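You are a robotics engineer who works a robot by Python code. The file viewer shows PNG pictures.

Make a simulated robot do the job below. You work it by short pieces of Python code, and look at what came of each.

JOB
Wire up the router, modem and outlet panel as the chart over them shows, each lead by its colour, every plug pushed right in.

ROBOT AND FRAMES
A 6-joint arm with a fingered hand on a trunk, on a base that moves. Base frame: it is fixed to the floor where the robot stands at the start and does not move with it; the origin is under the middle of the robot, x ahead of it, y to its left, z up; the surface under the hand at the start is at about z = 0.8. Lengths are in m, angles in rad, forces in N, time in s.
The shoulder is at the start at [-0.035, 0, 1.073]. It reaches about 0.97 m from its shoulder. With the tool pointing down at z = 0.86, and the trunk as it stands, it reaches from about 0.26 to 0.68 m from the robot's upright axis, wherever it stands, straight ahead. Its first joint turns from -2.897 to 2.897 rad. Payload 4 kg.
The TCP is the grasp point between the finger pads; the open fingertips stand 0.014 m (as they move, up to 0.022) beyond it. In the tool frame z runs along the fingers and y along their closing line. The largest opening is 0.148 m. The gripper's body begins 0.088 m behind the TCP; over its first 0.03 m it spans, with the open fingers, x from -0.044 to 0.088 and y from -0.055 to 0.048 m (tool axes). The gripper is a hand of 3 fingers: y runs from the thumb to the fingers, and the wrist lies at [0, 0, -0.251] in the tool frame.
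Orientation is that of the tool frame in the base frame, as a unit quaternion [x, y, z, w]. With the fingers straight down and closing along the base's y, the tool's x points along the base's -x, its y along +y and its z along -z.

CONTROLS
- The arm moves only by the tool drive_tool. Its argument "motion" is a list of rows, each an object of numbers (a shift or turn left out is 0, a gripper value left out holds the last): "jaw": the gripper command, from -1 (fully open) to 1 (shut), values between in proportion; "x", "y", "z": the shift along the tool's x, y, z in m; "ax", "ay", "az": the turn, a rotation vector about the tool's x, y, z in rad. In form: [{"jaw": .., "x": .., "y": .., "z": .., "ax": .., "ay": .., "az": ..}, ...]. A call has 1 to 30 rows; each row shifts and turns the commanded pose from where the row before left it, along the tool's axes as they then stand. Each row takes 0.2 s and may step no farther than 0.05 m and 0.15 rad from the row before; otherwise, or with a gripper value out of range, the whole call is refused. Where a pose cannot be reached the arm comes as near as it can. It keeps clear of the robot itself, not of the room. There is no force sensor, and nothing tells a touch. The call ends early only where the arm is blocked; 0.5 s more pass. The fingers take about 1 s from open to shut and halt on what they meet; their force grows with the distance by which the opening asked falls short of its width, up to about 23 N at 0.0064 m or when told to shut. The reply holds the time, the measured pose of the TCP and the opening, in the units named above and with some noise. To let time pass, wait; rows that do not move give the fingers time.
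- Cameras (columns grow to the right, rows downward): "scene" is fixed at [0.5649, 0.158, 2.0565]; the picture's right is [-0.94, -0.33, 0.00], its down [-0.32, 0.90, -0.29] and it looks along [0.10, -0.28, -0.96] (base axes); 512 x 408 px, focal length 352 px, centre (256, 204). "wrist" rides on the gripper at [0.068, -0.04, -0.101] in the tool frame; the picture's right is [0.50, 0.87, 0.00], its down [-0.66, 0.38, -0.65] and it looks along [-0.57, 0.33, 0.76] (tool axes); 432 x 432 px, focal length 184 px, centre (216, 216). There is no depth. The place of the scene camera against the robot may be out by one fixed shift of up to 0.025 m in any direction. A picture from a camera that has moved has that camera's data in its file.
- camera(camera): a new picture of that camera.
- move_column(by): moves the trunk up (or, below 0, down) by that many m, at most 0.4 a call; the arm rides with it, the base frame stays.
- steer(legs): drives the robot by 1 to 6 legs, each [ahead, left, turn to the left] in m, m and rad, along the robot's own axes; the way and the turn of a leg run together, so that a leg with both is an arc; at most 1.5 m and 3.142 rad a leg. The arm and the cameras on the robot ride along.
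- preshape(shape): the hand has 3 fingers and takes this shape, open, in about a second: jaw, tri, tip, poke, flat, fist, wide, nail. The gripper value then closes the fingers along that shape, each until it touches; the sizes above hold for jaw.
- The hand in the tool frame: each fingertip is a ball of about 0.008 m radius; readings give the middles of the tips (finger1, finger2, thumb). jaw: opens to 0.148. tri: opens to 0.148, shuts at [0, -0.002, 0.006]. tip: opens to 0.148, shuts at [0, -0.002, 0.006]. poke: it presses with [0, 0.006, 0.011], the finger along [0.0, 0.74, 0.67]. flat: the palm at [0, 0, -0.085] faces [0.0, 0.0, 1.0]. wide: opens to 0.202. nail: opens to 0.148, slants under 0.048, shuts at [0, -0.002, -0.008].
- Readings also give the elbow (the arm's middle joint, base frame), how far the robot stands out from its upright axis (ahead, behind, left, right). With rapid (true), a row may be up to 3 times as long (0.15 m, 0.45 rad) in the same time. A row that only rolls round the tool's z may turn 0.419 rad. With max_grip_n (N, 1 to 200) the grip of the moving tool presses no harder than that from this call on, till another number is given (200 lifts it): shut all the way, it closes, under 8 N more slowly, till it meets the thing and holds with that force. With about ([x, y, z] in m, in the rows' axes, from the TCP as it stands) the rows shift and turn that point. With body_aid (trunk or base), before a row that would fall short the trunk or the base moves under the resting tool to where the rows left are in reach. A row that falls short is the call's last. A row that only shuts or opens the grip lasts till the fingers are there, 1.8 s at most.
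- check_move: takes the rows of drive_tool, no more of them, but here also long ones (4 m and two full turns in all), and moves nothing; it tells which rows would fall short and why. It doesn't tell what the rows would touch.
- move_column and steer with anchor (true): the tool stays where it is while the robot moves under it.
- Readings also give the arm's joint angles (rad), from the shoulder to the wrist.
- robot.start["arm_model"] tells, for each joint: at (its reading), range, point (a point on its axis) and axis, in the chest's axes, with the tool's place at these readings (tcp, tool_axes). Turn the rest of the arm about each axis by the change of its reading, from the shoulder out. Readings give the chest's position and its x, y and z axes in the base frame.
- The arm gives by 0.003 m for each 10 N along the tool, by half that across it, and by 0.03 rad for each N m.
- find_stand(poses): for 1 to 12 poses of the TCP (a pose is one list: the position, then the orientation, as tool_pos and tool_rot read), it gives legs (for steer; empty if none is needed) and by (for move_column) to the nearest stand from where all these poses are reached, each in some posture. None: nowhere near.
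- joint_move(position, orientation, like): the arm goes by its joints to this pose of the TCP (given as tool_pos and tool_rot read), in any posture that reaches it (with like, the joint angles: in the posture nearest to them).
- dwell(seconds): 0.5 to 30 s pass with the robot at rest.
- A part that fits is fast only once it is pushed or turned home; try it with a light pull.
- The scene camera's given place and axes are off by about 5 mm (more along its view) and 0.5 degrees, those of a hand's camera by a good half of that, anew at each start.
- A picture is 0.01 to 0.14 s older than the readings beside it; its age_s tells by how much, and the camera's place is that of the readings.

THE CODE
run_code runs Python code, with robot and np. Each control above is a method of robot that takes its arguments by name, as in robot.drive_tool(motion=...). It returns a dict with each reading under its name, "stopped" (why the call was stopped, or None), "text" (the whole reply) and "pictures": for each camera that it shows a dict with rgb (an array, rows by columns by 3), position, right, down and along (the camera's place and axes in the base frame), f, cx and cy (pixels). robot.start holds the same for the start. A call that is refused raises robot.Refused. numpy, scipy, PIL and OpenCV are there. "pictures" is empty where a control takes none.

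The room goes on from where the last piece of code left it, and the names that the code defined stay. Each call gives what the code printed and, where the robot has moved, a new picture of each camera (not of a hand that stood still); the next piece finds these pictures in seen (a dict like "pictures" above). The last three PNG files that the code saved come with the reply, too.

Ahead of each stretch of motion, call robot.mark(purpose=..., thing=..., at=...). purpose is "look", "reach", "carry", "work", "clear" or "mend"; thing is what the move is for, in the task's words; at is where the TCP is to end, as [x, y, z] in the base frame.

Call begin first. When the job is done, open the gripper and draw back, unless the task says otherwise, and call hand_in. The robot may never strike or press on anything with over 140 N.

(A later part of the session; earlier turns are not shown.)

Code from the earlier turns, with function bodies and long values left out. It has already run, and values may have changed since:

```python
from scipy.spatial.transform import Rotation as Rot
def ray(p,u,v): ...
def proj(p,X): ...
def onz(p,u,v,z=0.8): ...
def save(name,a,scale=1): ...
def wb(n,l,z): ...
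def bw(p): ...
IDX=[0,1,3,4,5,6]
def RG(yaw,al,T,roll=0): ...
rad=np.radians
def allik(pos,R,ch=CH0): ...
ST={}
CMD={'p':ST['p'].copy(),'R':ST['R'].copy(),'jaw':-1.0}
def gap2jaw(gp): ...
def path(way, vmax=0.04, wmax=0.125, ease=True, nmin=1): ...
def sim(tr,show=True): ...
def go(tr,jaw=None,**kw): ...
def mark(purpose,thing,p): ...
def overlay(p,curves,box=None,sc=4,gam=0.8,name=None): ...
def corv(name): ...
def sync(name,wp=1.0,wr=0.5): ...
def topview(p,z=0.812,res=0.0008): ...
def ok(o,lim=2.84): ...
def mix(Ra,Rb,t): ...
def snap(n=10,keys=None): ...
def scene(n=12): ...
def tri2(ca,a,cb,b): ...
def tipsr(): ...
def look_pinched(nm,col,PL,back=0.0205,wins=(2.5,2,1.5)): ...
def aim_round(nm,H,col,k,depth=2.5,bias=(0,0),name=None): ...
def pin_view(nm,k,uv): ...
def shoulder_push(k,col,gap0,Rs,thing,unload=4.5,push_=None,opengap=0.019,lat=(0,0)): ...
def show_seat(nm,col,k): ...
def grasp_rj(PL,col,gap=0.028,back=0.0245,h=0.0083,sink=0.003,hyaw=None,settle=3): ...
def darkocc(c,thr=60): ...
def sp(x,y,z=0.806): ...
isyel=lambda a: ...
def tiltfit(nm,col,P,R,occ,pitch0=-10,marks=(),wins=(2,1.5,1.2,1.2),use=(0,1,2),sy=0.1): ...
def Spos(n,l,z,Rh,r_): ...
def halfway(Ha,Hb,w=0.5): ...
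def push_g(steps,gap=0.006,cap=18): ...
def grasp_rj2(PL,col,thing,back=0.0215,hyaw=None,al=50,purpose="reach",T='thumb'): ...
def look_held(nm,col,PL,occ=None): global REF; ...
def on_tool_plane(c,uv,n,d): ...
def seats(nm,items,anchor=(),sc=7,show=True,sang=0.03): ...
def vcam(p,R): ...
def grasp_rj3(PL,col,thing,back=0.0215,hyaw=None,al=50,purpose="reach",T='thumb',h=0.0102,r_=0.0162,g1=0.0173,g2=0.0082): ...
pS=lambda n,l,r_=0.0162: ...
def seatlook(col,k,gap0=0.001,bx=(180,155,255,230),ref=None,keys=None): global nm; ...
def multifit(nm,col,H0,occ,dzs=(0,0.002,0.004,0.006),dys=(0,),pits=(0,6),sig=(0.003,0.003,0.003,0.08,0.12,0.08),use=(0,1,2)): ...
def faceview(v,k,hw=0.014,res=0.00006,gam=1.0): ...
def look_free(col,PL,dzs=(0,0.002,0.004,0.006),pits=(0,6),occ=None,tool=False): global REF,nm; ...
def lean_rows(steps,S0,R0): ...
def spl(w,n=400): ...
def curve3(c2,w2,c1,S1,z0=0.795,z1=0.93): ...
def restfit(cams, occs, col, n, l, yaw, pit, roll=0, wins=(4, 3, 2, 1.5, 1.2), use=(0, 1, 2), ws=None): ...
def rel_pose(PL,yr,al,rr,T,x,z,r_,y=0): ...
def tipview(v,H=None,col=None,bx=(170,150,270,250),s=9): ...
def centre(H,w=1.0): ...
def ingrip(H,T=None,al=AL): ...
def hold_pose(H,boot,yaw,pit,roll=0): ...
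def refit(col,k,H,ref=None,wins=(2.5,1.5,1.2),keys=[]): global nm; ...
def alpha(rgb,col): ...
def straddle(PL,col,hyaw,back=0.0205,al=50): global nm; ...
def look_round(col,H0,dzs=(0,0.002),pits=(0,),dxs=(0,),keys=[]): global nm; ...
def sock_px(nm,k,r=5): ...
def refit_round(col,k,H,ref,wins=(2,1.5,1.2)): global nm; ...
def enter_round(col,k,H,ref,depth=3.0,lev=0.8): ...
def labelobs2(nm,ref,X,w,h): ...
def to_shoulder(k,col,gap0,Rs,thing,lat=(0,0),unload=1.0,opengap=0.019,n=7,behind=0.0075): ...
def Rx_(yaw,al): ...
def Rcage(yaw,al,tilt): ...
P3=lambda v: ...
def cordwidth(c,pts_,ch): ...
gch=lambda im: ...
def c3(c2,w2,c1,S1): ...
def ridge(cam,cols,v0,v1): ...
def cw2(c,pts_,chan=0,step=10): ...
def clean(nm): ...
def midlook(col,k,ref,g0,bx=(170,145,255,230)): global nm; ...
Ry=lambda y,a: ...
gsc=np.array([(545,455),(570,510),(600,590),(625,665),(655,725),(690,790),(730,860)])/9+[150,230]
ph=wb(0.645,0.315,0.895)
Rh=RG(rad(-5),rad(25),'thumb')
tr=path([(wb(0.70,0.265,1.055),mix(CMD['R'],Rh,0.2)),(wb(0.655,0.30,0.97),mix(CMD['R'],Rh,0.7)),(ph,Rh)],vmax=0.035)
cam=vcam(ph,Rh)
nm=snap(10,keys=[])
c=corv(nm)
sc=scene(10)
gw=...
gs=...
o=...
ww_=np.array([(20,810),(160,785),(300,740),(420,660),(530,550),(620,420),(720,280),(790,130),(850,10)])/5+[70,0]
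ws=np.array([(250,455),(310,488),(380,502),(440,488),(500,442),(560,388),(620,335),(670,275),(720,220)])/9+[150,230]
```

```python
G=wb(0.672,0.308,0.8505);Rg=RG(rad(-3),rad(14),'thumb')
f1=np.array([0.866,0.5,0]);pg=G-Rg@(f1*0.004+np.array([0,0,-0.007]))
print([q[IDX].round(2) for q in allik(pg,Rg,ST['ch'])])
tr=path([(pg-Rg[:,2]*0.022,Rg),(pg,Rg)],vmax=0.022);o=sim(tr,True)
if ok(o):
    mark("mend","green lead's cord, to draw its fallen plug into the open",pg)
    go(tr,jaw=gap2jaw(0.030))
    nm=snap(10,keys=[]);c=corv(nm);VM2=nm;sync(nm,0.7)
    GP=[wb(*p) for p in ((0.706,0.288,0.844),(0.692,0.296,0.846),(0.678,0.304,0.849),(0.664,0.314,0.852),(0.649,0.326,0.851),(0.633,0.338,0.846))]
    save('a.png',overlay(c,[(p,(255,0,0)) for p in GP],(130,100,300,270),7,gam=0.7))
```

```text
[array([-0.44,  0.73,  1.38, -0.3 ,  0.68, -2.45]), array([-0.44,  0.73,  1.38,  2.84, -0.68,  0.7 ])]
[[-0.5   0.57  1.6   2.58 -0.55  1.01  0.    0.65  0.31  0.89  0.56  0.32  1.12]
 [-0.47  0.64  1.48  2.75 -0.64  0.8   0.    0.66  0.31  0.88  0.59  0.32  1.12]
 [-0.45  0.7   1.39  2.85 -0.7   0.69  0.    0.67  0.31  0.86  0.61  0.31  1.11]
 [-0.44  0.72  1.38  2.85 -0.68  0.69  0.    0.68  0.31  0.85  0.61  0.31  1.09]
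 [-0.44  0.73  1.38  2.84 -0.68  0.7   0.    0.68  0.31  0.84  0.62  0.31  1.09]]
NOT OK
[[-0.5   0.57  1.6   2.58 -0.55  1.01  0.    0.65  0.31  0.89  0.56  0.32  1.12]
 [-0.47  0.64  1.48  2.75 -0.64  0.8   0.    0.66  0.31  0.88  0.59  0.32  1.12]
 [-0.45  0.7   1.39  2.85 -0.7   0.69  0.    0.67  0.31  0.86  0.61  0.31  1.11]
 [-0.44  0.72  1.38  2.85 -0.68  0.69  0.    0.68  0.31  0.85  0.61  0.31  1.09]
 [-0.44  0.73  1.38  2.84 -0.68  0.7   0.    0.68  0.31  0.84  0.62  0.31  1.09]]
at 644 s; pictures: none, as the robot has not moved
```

```python
def Rlean(lyaw,al,psi):
    R=RG(rad(lyaw),rad(al),'thumb');return R@Rot.from_rotvec([0,0,-rad(psi-lyaw)]).as_matrix()
Rg=Rlean(-28,20,-3);print('thumb dir',bw(-Rg[:,1]).round(2))
pg=G-Rg@(f1*0.004+np.array([0,0,-0.007]))
print([q[IDX].round(2) for q in allik(pg,Rg,ST['ch'])])
tr=path([(pg-Rg[:,2]*0.022,Rg),(pg,Rg)],vmax=0.022);o=sim(tr,True)
if ok(o):
    mark("mend","green lead's cord, to draw its fallen plug into the open",pg)
    go(tr,jaw=gap2jaw(0.030))
    nm=snap(10,keys=[]);c=corv(nm);VM2=nm;sync(nm,0.7)
    GP=[wb(*p) for p in ((0.706,0.288,0.844),(0.692,0.296,0.846),(0.678,0.304,0.849),(0.664,0.314,0.852),(0.649,0.326,0.851),(0.633,0.338,0.846))]
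    save('a.png',overlay(c,[(p,(255,0,0)) for p in GP],(130,100,300,270),7,gam=0.7))
    print([((p-CMD['p'])@CMD['R']*1000).round(0).tolist() for p in GP])
```

```text
thumb dir [ 0.95 -0.03  0.31]
[array([-0.5 ,  0.76,  1.37, -0.56,  0.75, -2.2 ]), array([-0.5 ,  0.76,  1.37,  2.58, -0.75,  0.94])]
[[-0.52  0.58  1.6   2.5  -0.58  1.08  0.    0.65  0.31  0.89  0.55  0.33  1.12]
 [-0.52  0.66  1.47  2.56 -0.69  0.99  0.    0.66  0.31  0.88  0.58  0.34  1.11]
 [-0.52  0.72  1.38  2.59 -0.77  0.93  0.    0.67  0.31  0.86  0.6   0.35  1.1 ]
 [-0.51  0.75  1.37  2.58 -0.76  0.94  0.    0.68  0.31  0.85  0.6   0.35  1.09]
 [-0.5   0.76  1.37  2.58 -0.75  0.94  0.    0.68  0.31  0.84  0.6   0.35  1.08]]
t 645.5 at [0.6792 0.3121 0.8436] err mm [ 2.8909  1.8602 -0.4414] rot err deg [ 0.1  -0.26 -0.25] gap 0.0285 q [-0.506  0.764  1.354  2.581 -0.75   0.942]
W258 sockets []
sync mm [ 2.7788  0.014  -0.9028] deg [ 0.1  -0.25 -0.2 ]
[[20.0, -27.0, 11.0], [13.0, -14.0, 4.0], [7.0, -2.0, -4.0], [-1.0, 11.0, -13.0], [-12.0, 26.0, -19.0], [-24.0, 43.0, -21.0]]
at 645 s; pictures: scene, wrist, a.png
```

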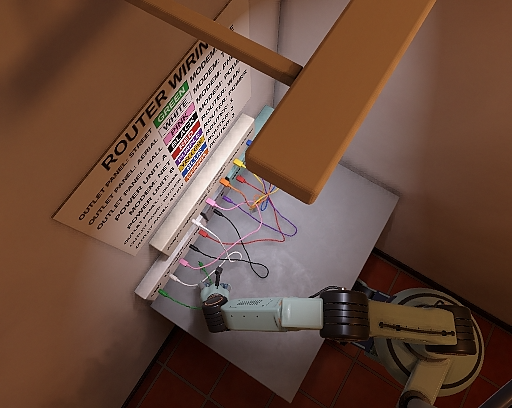

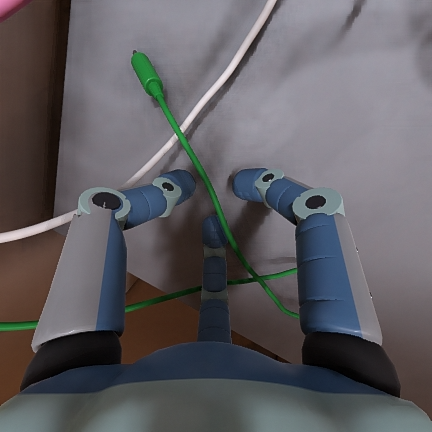

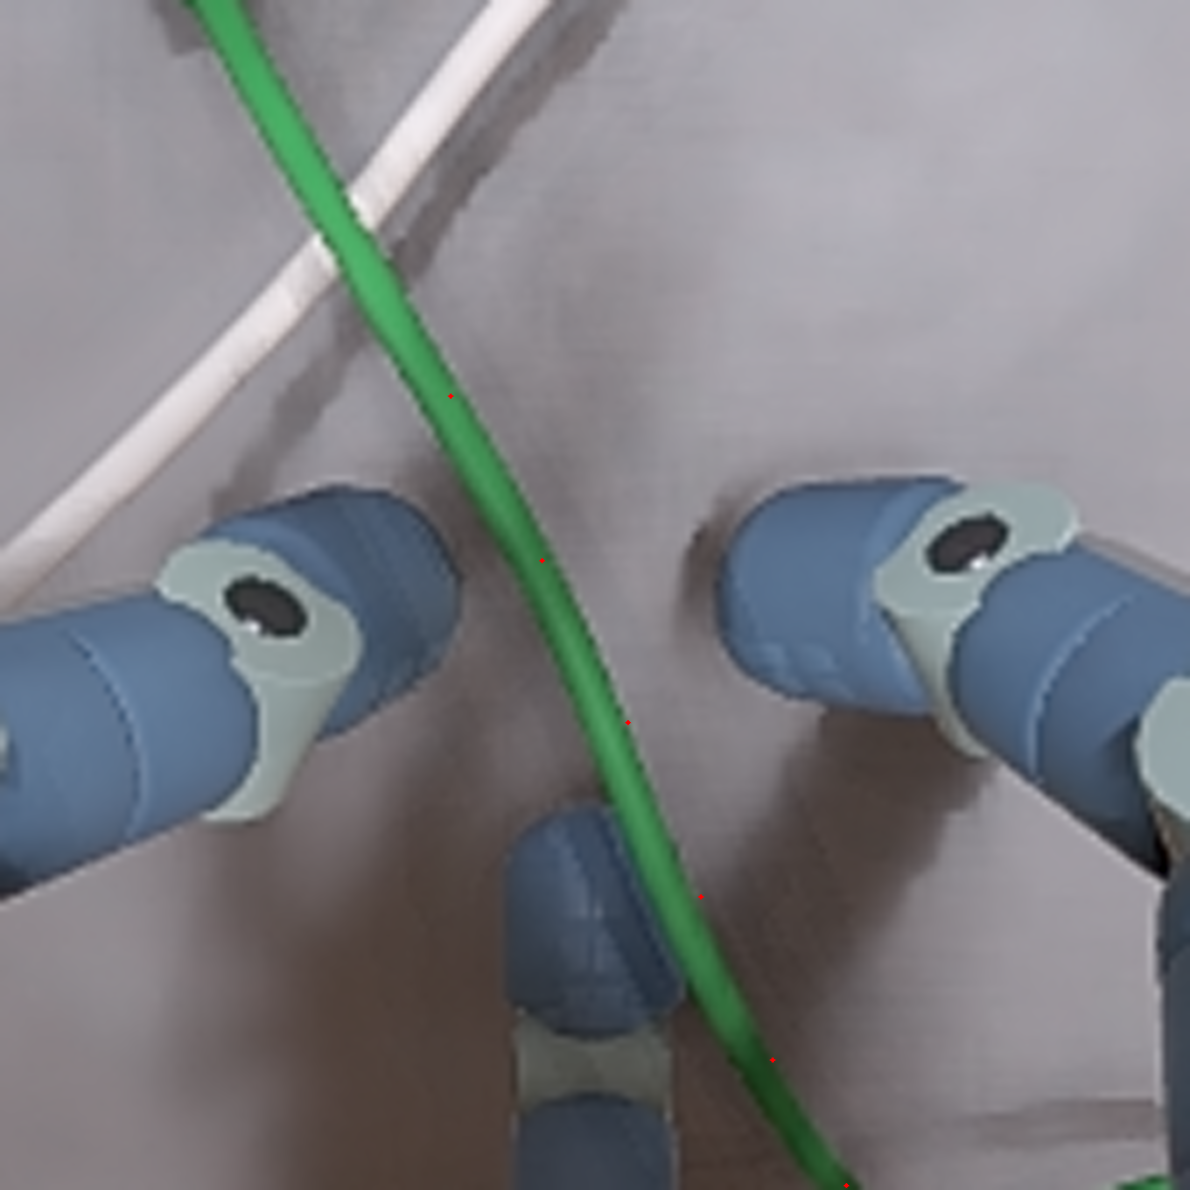

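```python
p0,R0=CMD['p'].copy(),CMD['R'].copy();p1=p0+R0@np.array([0.002,0.001,0.002])
go([(p1,R0),(p1,R0)],jaw=[None,1.0],max_grip_n=12);tipsr()
nm=snap(4,keys=[]);c=corv(nm);save('a.png',overlay(c,[],(130,100,300,270),6,gam=0.7))
pe=wb(0.55,0.275,0.824);Re=Rlean(-10,18,14)
tr=path([(wb(0.66,0.312,0.875),mix(R0,Re,0.15)),(wb(0.60,0.292,0.875),mix(R0,Re,0.65)),(pe,Re)],vmax=0.018);o=sim(tr,True);print(ok(o))
```

```text
t 647.1 at [0.677  0.31   0.8418] err mm [-0.7354  1.9756  0.2938] rot err deg [ 0.05 -0.14 -0.15] gap 0.0 q [-0.504  0.761  1.365  2.576 -0.742  0.946]
gap 0.0 r [8.7 7.6 5.6] z [8.  9.2 8. ]
W259 sockets []
[[-0.51  0.74  1.38  2.59 -0.75  0.92  0.    0.67  0.31  0.85  0.6   0.35  1.09]
 [-0.52  0.7   1.41  2.6  -0.76  0.9   0.    0.67  0.31  0.87  0.59  0.35  1.11]
 [-0.52  0.66  1.45  2.59 -0.74  0.89  0.    0.66  0.31  0.88  0.58  0.35  1.11]
 [-0.52  0.63  1.53  2.58 -0.7   0.87  0.    0.64  0.31  0.88  0.57  0.34  1.11]
 [-0.52  0.58  1.62  2.57 -0.65  0.87  0.    0.63  0.3   0.88  0.55  0.33  1.11]
 [-0.52  0.54  1.7   2.55 -0.61  0.86  0.    0.61  0.29  0.88  0.53  0.32  1.11]
 [-0.52  0.51  1.76  2.54 -0.57  0.85  0.    0.59  0.29  0.87  0.52  0.31  1.11]
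 [-0.52  0.49  1.82  2.51 -0.53  0.86  0.    0.58  0.29  0.87  0.5   0.31  1.11]
 [-0.52  0.49  1.87  2.46 -0.48  0.89  0.    0.57  0.28  0.86  0.49  0.3   1.09]
 [-0.52  0.5   1.92  2.4  -0.43  0.94  0.    0.56  0.28  0.84  0.48  0.29  1.08]
 [-0.52  0.51  1.95  2.35 -0.4   0.98  0.    0.55  0.28  0.83  0.48  0.29  1.07]
 [-0.52  0.52  1.96  2.32 -0.38  1.01  0.    0.55  0.28  0.82  0.47  0.29  1.06]]
True
at 649 s; pictures: scene, wrist, a.png
```

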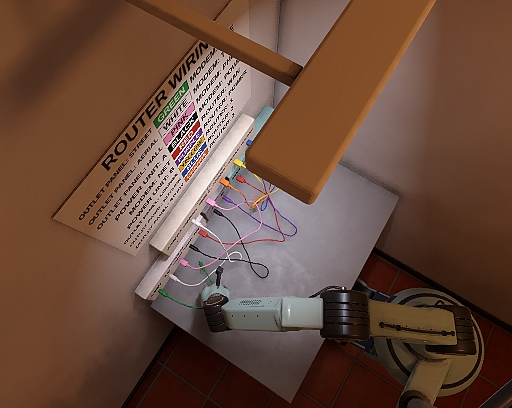

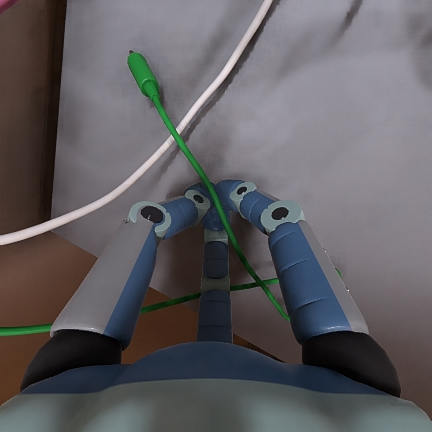

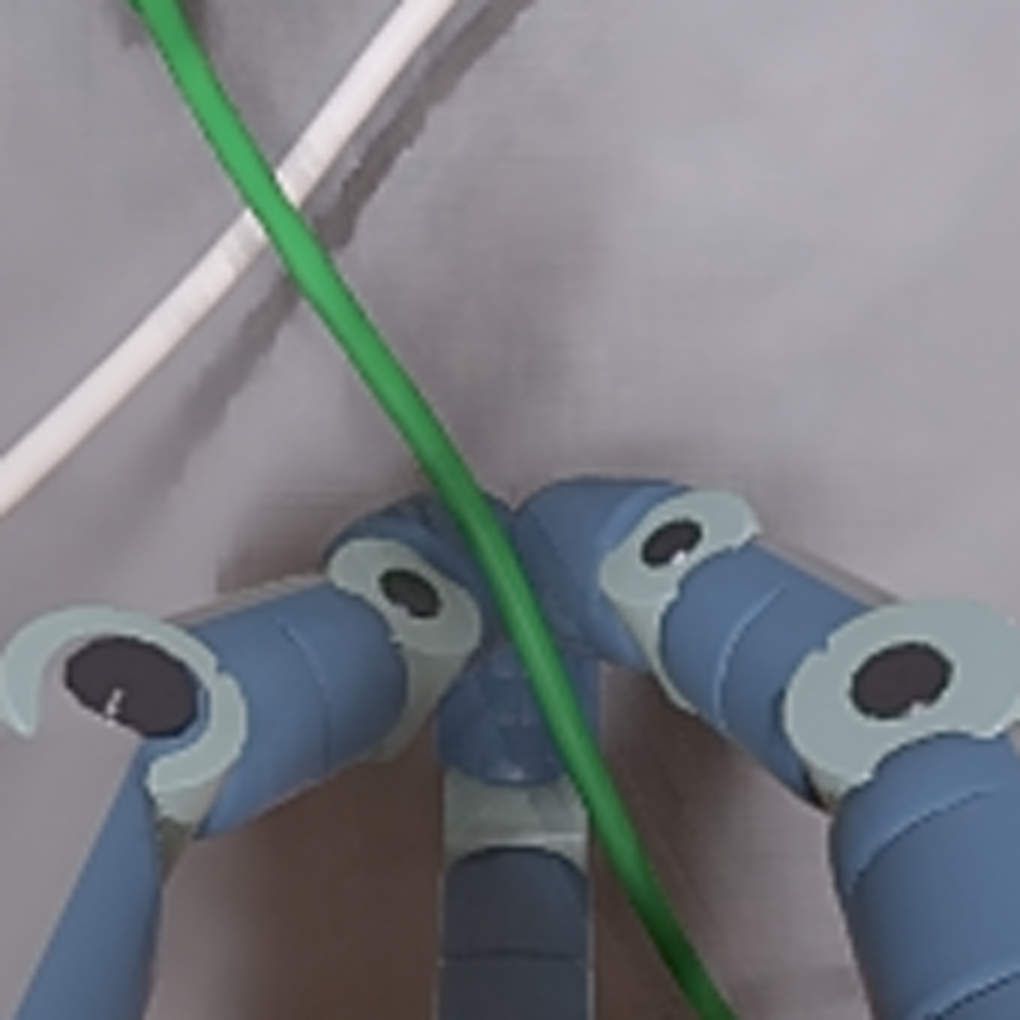

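```python
mark("mend","green lead's fallen plug, drawn out onto the open table",pe)
go(tr[:7]);tipsr()
nm=snap(3,keys=[]);c=corv(nm);save('a.png',overlay(c,[],(60,0,372,340),3,gam=0.7))
sc=scene(3);save('c.png',overlay(sc,[],(150,230,270,340),8))
```

```text
t 651.6 at [0.593  0.2925 0.8741] err mm [-1.3931  2.3622 -0.2135] rot err deg [-0.23  0.12  0.07] gap 0.0 q [-0.529  0.511  1.759  2.532 -0.576  0.855]
gap 0.0 r [8.3 7.1 4.2] z [6.8 7.5 8.1]
W260 sockets []
at 652 s; pictures: scene, wrist, a.png, c.png
```

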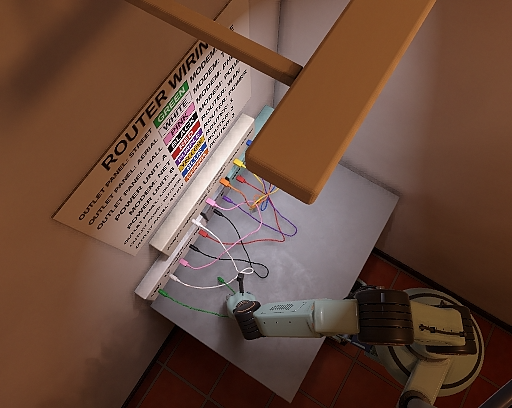

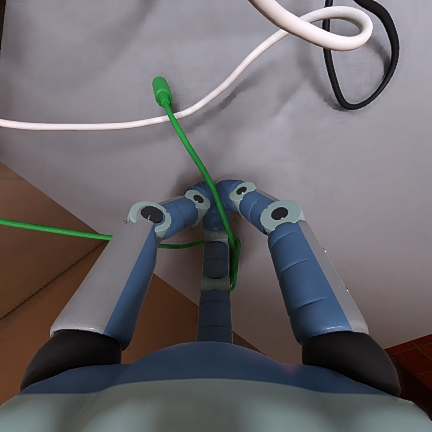

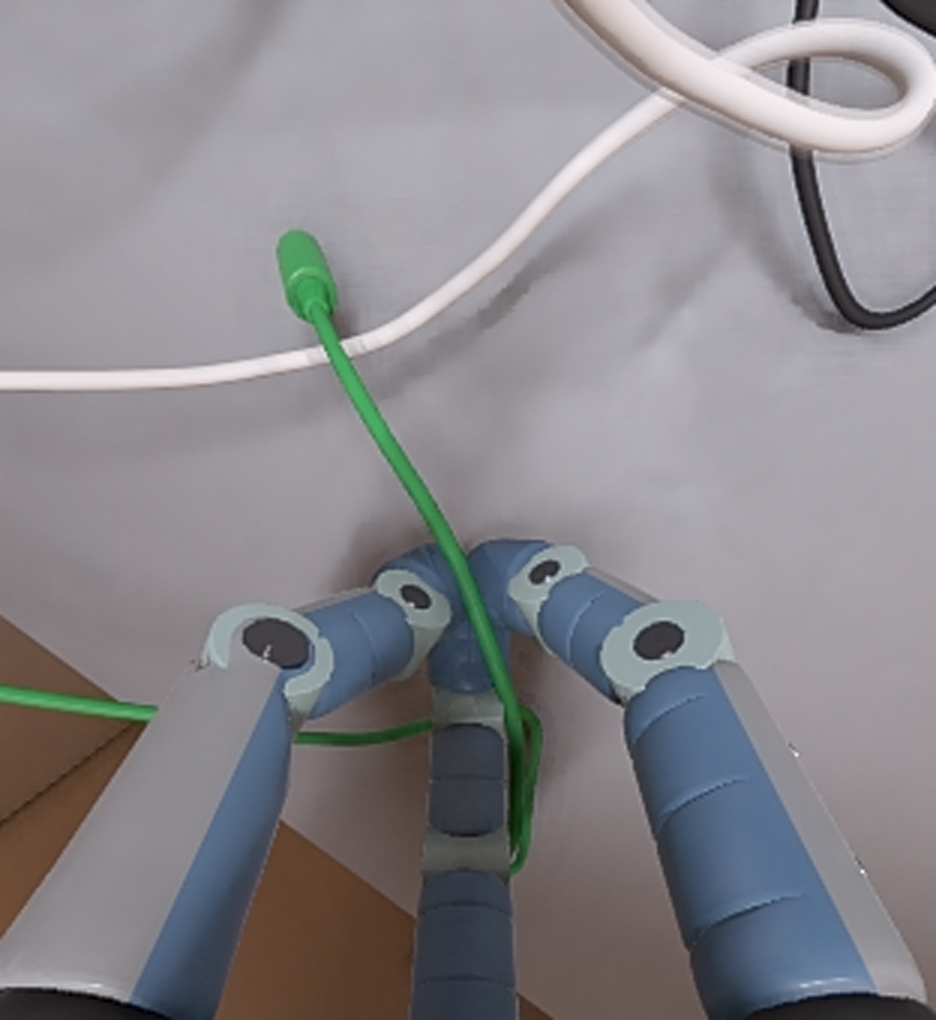

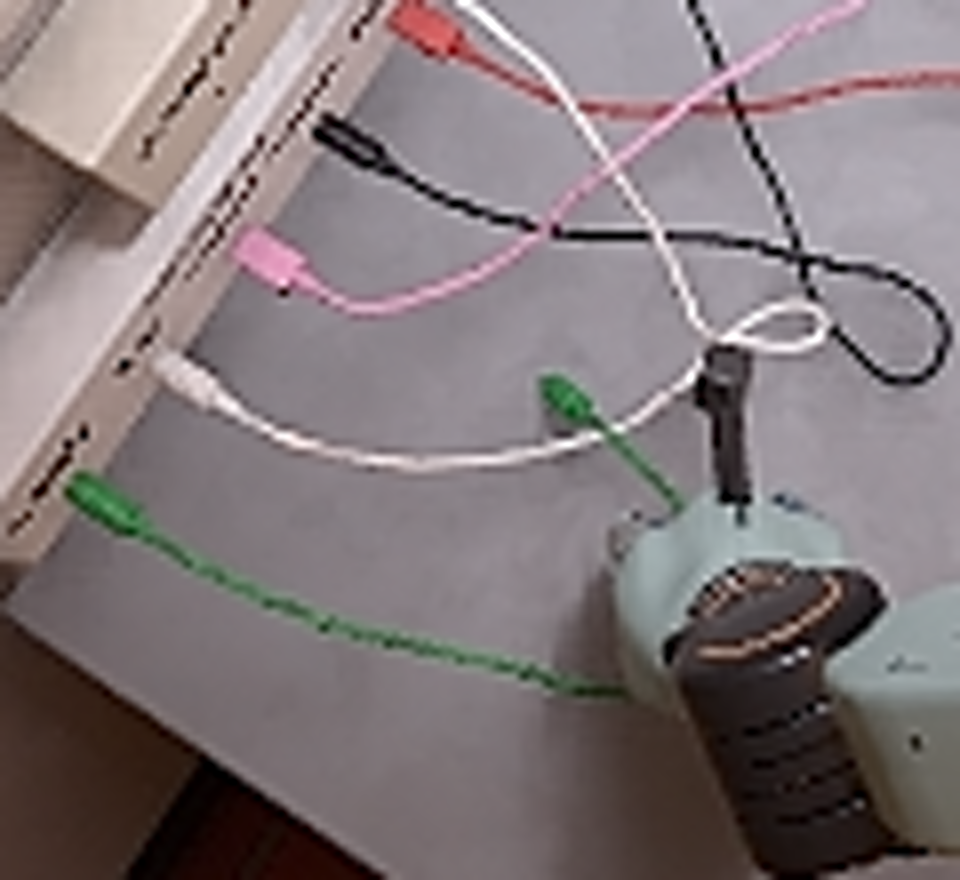

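```python
R0=CMD['R'].copy()
pe=wb(0.52,0.285,0.824)
mark("mend","green lead's fallen plug, drawn out onto the open table",pe)
tr=path([(wb(0.59,0.29,0.92),mix(R0,Re,0.5)),(wb(0.565,0.288,0.955),Re)],vmax=0.018);o=sim(tr,False)
if ok(o):
    go(tr);tipsr()
    nm=snap(2,keys=[]);c=corv(nm);save('a.png',overlay(c,[],(60,0,372,340),3,gam=0.7))
    sc=scene(2);save('c.png',overlay(sc,[],(150,230,270,340),8))
```

```text
t 654.0 at [0.5653 0.2883 0.9552] err mm [0.3089 0.2812 0.2   ] rot err deg [ 0.05 -0.08 -0.19] gap 0.0 q [-0.55   0.312  1.827  2.66  -0.67   0.648]
gap 0.0 r [8.3 7.1 4.2] z [6.8 7.5 8.1]
W261 sockets []
at 654 s; pictures: scene, wrist, a.png, c.png
```

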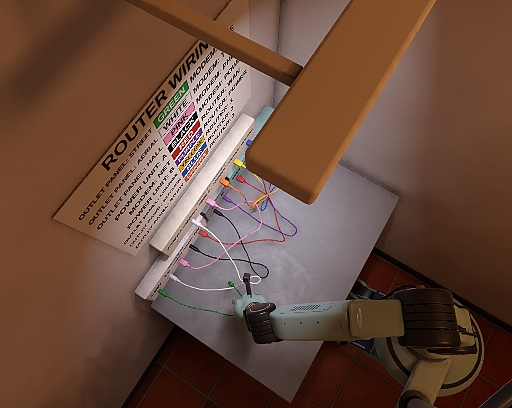

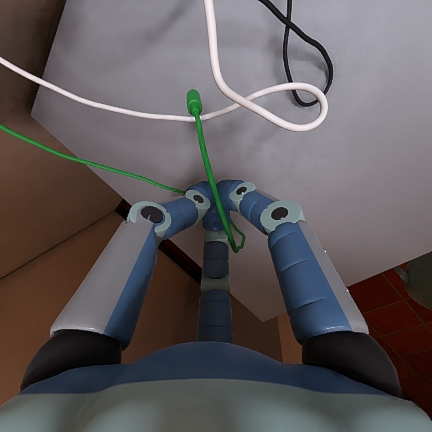

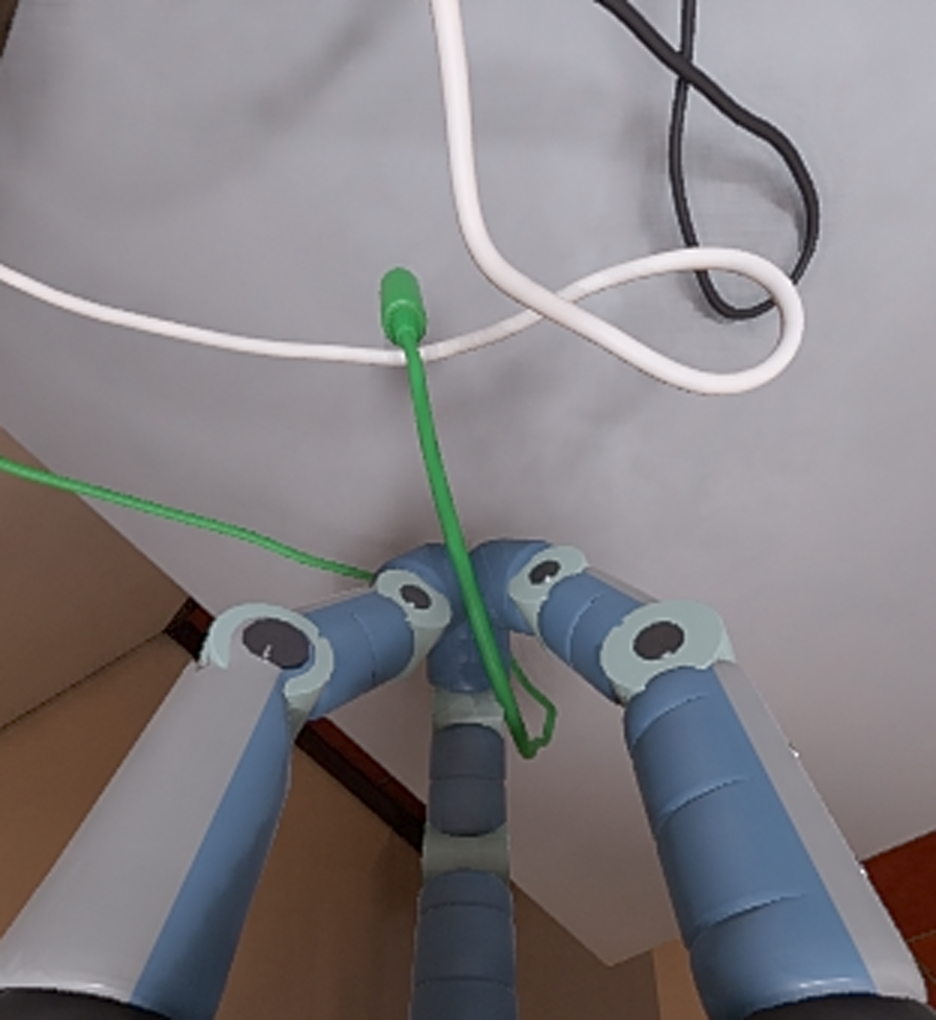

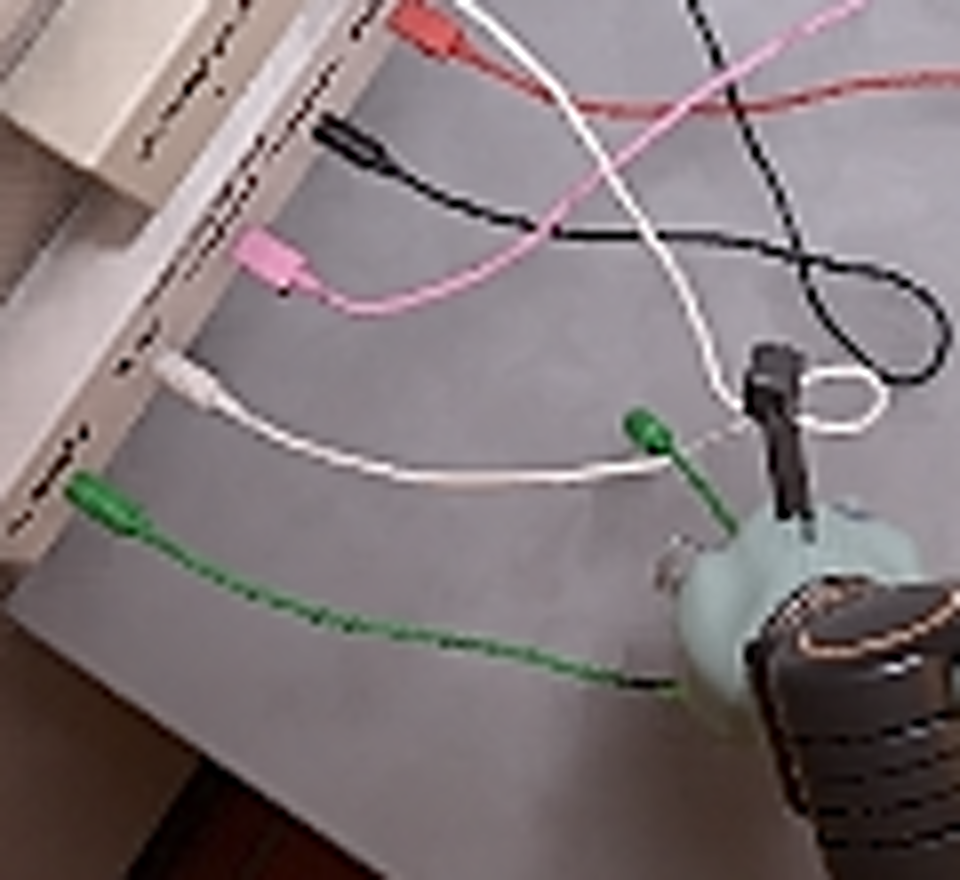

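```python
nm=snap(10,keys=[]);c=corv(nm);sc=scene(10)
save('a.png',overlay(c,[],(160,75,250,150),14,gam=0.8));save('b.png',overlay(sc,[],(215,268,265,303),20))
print('cross',tri2(c,np.array([198.0,118.5]),sc,np.array([150+675/8,230+457/8])).round(3))
print('plug',tri2(c,np.array([194.0,99]),sc,np.array([150+645/8,230+428/8])).round(3))
print('white self-cross',tri2(c,np.array([60+552/3,308/3]),sc,np.array([150+755/8,230+420/8])).round(3))
print('white loop end',tri2(c,np.array([60+793/3,320/3]),sc,np.array([150+882/8,230+398/8])).round(3))
```

```text
W262 sockets []
cross [0.62  0.265 0.906 0.038]
plug [0.639 0.261 0.878 0.058]
white self-cross [0.604 0.232 0.89  1.03 ]
white loop end [0.563 0.201 0.929 0.822]
at 654 s; pictures: a.png, b.png
```

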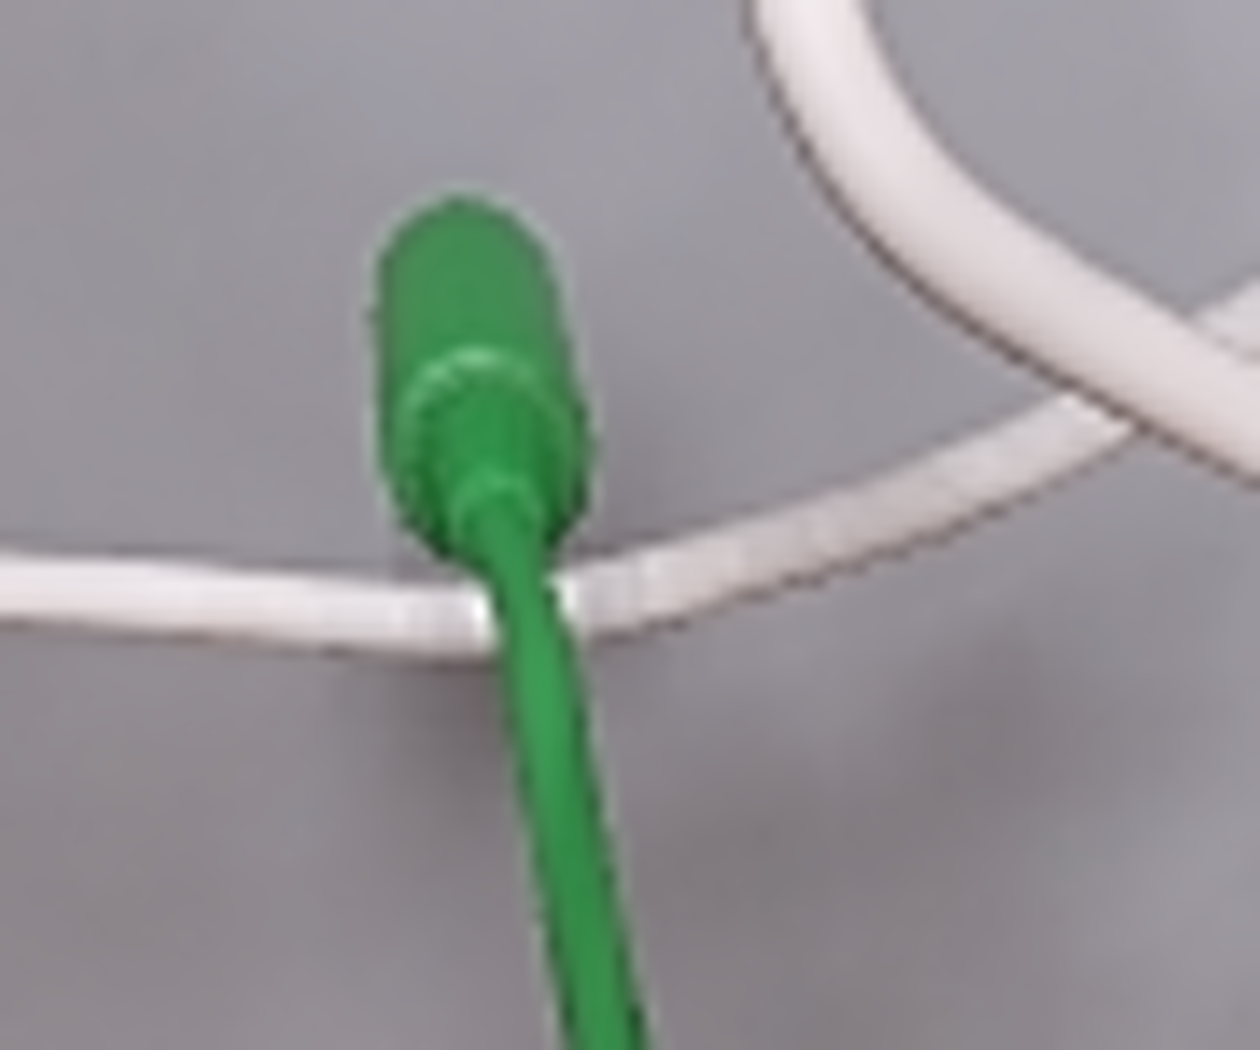

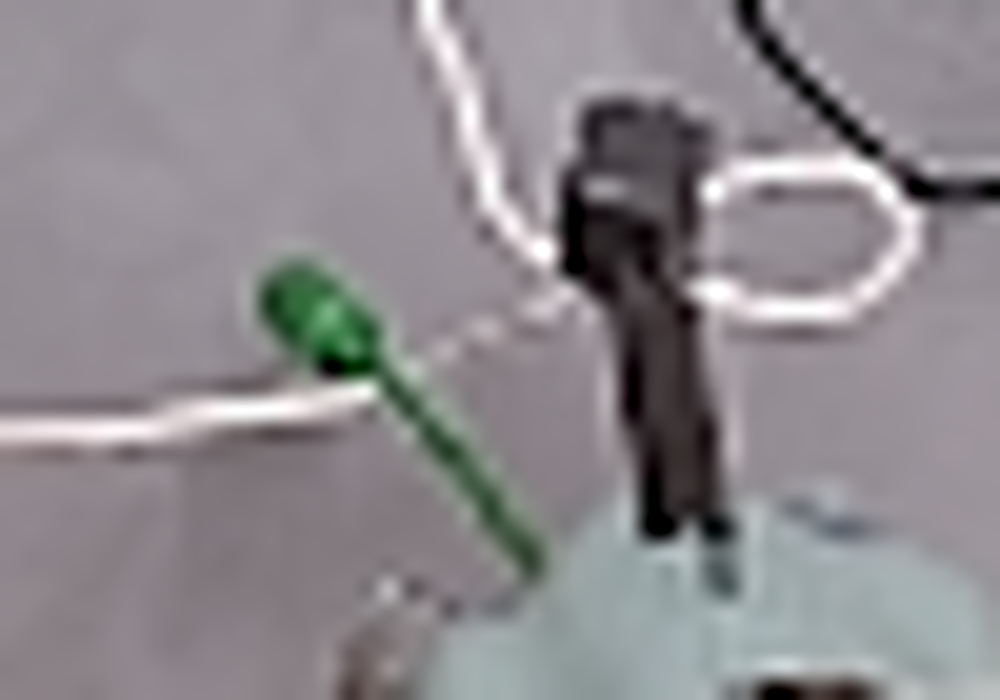

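```python
R0=CMD['R'].copy();R1=Rlean(-8,28,14)
tr=path([(wb(0.592,0.29,0.985),mix(R0,R1,0.5)),(wb(0.60,0.29,1.02),R1)],vmax=0.018);o=sim(tr,False);print(o[:,3:6].round(2).tolist())
if ok(o):
    go(tr);tipsr()
    nm=snap(2,keys=[]);c=corv(nm);save('a.png',overlay(c,[],(60,0,372,340),3,gam=0.7))
    sc=scene(2);save('c.png',overlay(sc,[],(150,230,270,340),8))
```

```text
[[2.64, -0.67, 0.65], [2.61, -0.68, 0.67], [2.58, -0.68, 0.69], [2.53, -0.68, 0.73], [2.5, -0.68, 0.75], [2.49, -0.69, 0.76]]
t 655.6 at [0.6003 0.2915 1.0209] err mm [0.2799 1.4689 0.9   ] rot err deg [-0.09  0.16 -0.13] gap 0.0 q [-0.576  0.246  1.775  2.496 -0.695  0.759]
gap 0.0 r [8.3 7.1 4.2] z [6.8 7.5 8.1]
W263 sockets []
at 656 s; pictures: scene, wrist, a.png, c.png
```

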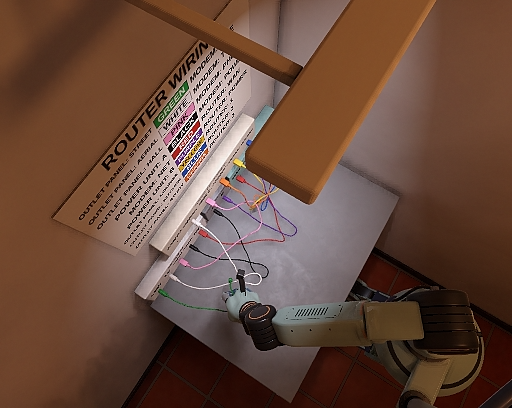

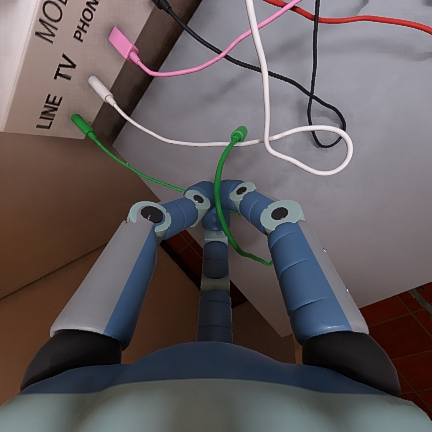

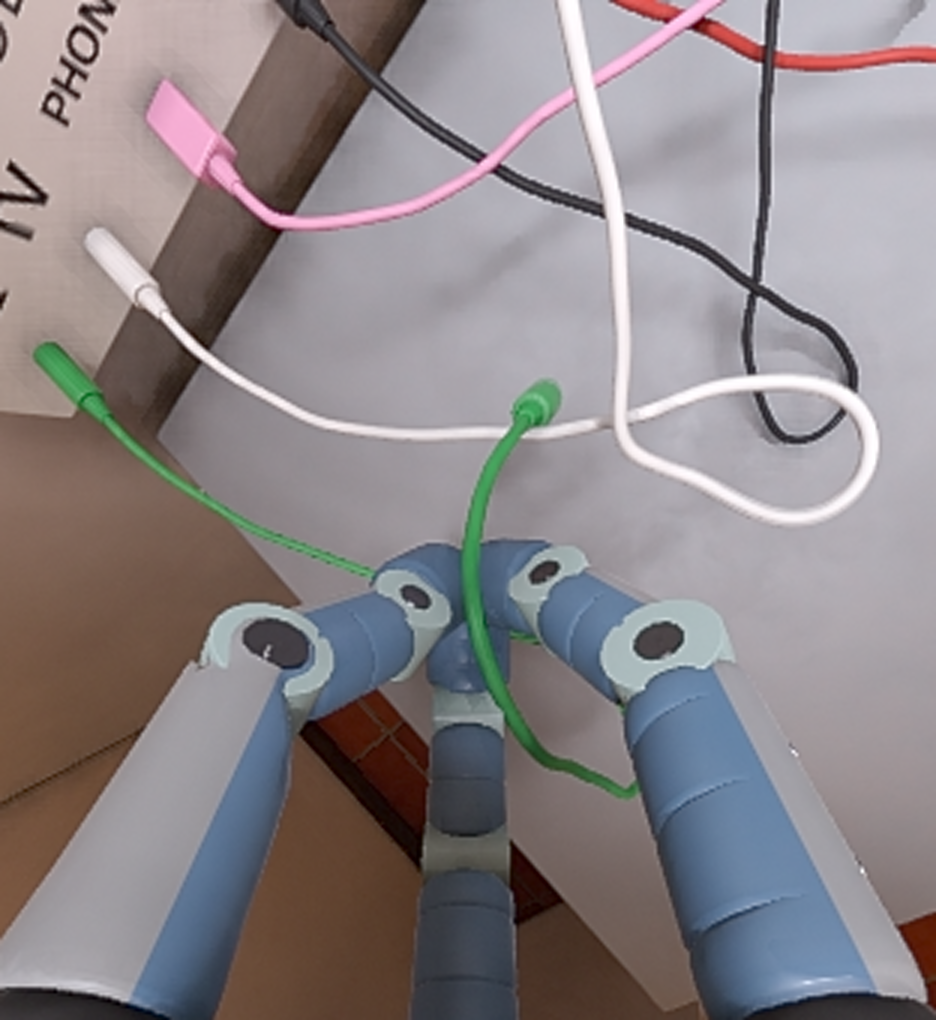

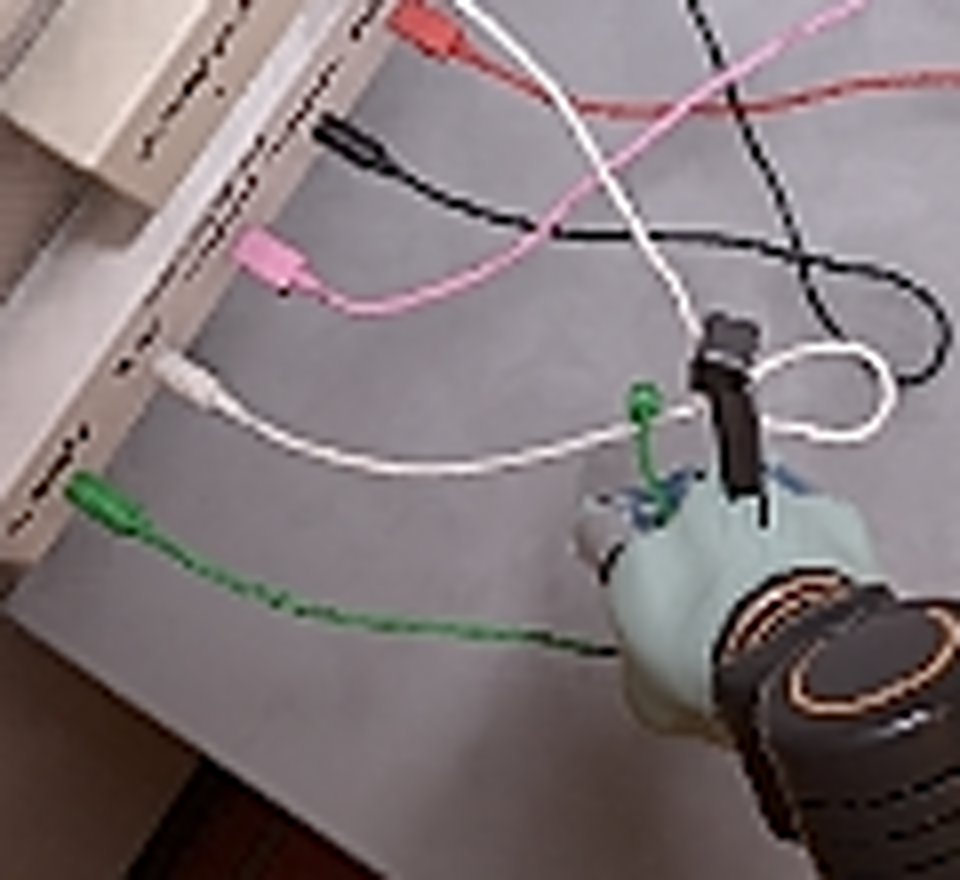

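```python
nm=snap(10,keys=[]);c=corv(nm);sc=scene(10)
save('a.png',overlay(c,[],(195,110,285,185),14,gam=0.8));save('b.png',overlay(sc,[],(210,268,266,303),20))
ww_=np.array([(165,315),(210,360),(270,405),(340,428),(420,436),(500,435),(560,432),(620,420),(690,395),(760,381)])/3+[60,0]
ws=np.array([(240,412),(300,443),(360,462),(430,470),(500,462),(560,447),(620,430),(680,413)])/8+[150,230]
def c3(c2,w2,c1,S1,z0=0.79,z1=1.06):
    for u,v in w2:
        zs=np.arange(z0,z1,0.0005);X=np.array([onz(c2,u,v,z) for z in zs]);uv=proj(c1,X)
        d=np.linalg.norm(uv[:,None]-S1[None],axis=2).min(1);i=d.argmin();okk=zs[d<max(0.7,d[i]+0.3)]
        print((round(u),round(v)),bw(X[i]).round(3),'d',d[i].round(1),'z range',okk.min().round(3),okk.max().round(3))
print('white');c3(c,ww_[:8],sc,spl(ws))
print('cross',tri2(c,np.array([60+513/3,435/3]),sc,np.array([150+643/8,230+424/8])).round(3))
print('plug',tri2(c,np.array([60+538/3,402/3]),sc,np.array([150+645/8,230+402/8])).round(3))
print('white loop end',tri2(c,np.array([60+868/3,445/3]),sc,np.array([150+890/8,230+390/8])).round(3))
```

```text
W264 sockets []
white
(115, 105) [0.772 0.342 0.929] d 0.0 z range 0.926 0.934
(130, 120) [0.746 0.339 0.931] d 0.0 z range 0.924 0.937
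(150, 135) [0.712 0.329 0.937] d 0.0 z range 0.928 0.947
(173, 143) [0.686 0.313 0.938] d 0.0 z range 0.918 0.965
(200, 145) [0.653 0.285 0.967] d 0.0 z range 0.912 1.024
(227, 145) [0.633 0.265 0.977] d 0.0 z range 0.918 1.031
(247, 144) [0.624 0.253 0.967] d 0.0 z range 0.906 1.007
(267, 140) [0.629 0.236 0.79 ] d 3.6 z range 0.79 0.855
cross [0.631 0.263 0.977 0.02 ]
plug [0.638 0.254 0.947 0.192]
white loop end [0.564 0.194 0.944 2.115]
at 656 s; pictures: a.png, b.png
```

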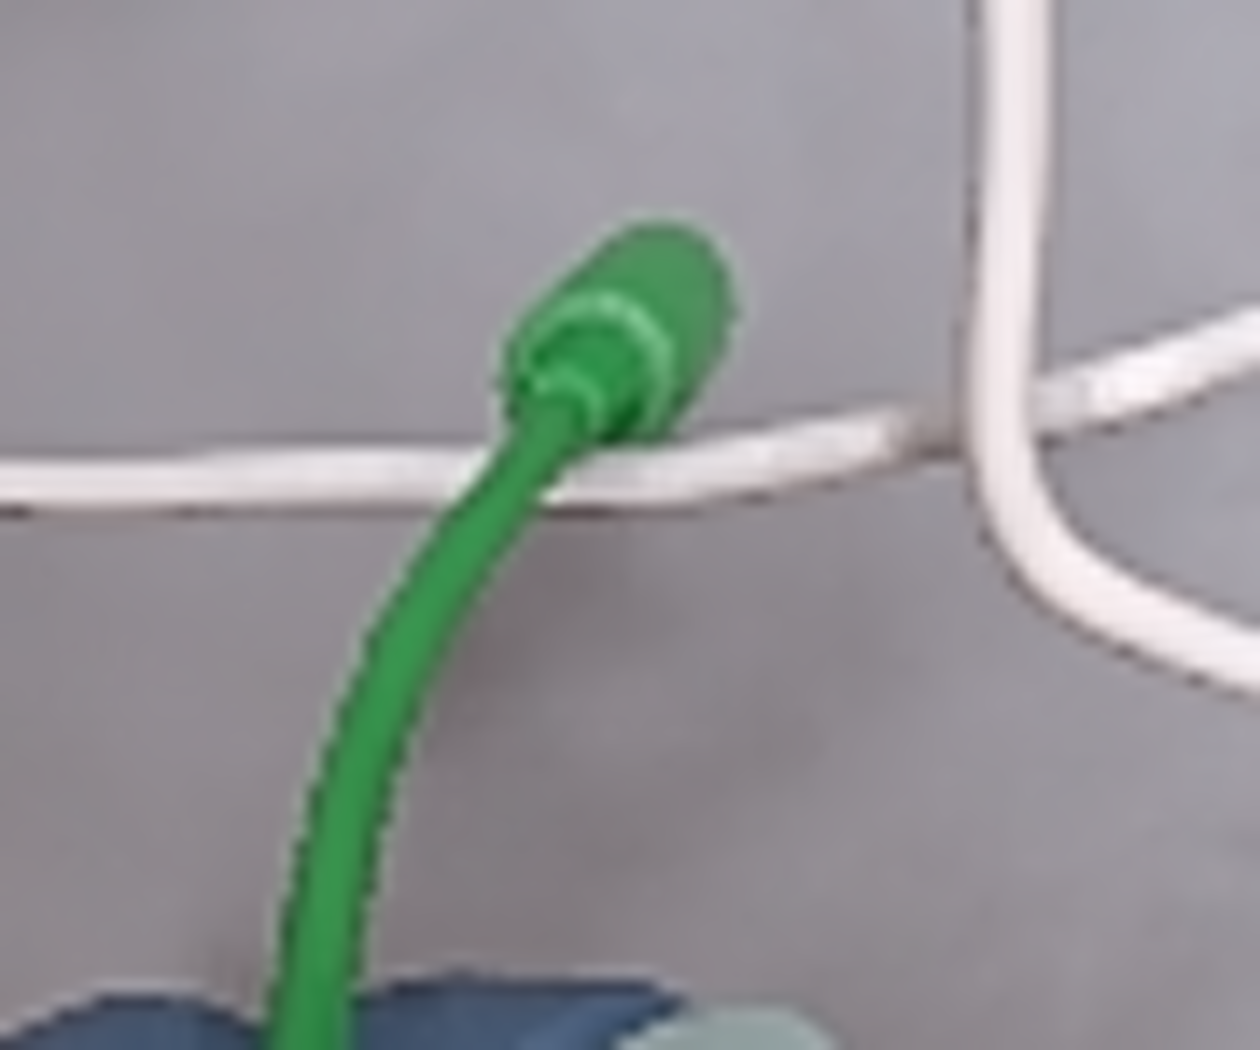

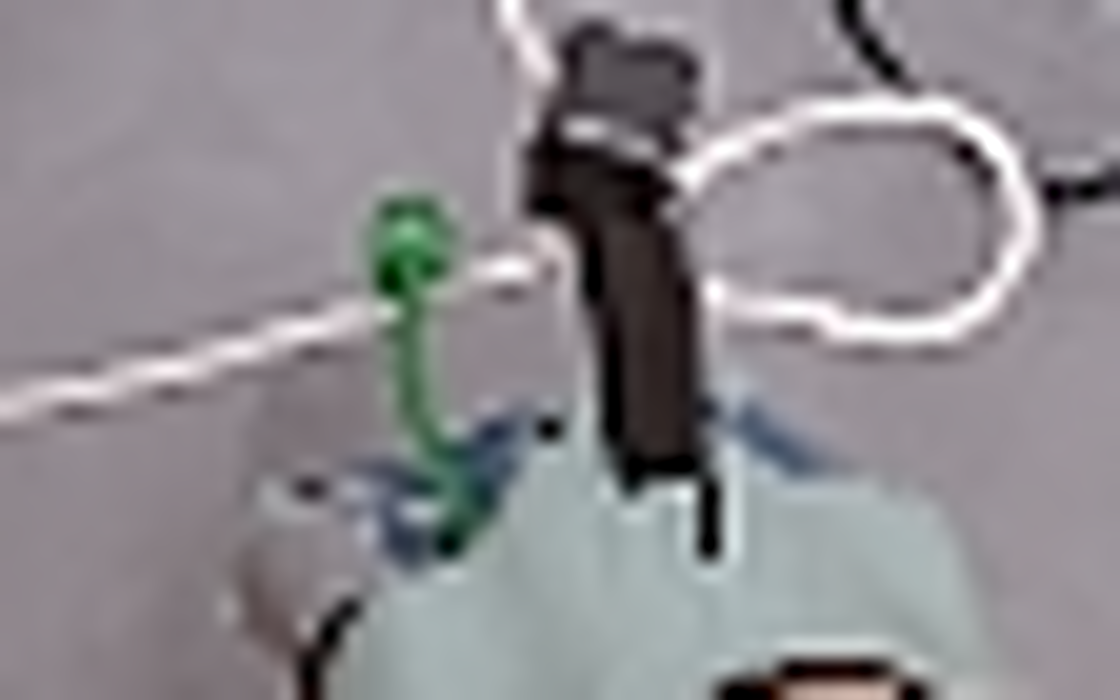

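```python
R0=CMD['R'].copy();R1=Rlean(5,30,30)
tr=path([(wb(0.598,0.297,1.052),mix(R0,R1,0.25)),(wb(0.555,0.32,1.05),mix(R0,R1,0.75)),(wb(0.52,0.33,1.0),R1)],vmax=0.018);o=sim(tr,False);print(o[:,3:6].round(2).tolist())
if ok(o):
    go(tr);tipsr()
    nm=snap(2,keys=[]);c=corv(nm);save('a.png',overlay(c,[],(60,0,372,340),3,gam=0.7))
    sc=scene(2);save('c.png',overlay(sc,[],(160,240,290,350),8))
```

```text
[[2.51, -0.7, 0.72], [2.54, -0.72, 0.66], [2.54, -0.71, 0.63], [2.51, -0.69, 0.64], [2.48, -0.67, 0.65], [2.46, -0.65, 0.67], [2.42, -0.63, 0.71], [2.36, -0.59, 0.77], [2.31, -0.55, 0.82], [2.29, -0.54, 0.85]]
t 658.8 at [0.5185 0.3316 1.0002] err mm [-1.4503  1.6364  0.2   ] rot err deg [0.14 0.23 0.03] gap 0.0 q [-0.717  0.145  2.035  2.3   -0.541  0.838]
gap 0.0 r [8.3 7.1 4.2] z [6.8 7.5 8.1]
W265 sockets []
at 660 s; pictures: scene, wrist, a.png, c.png
```

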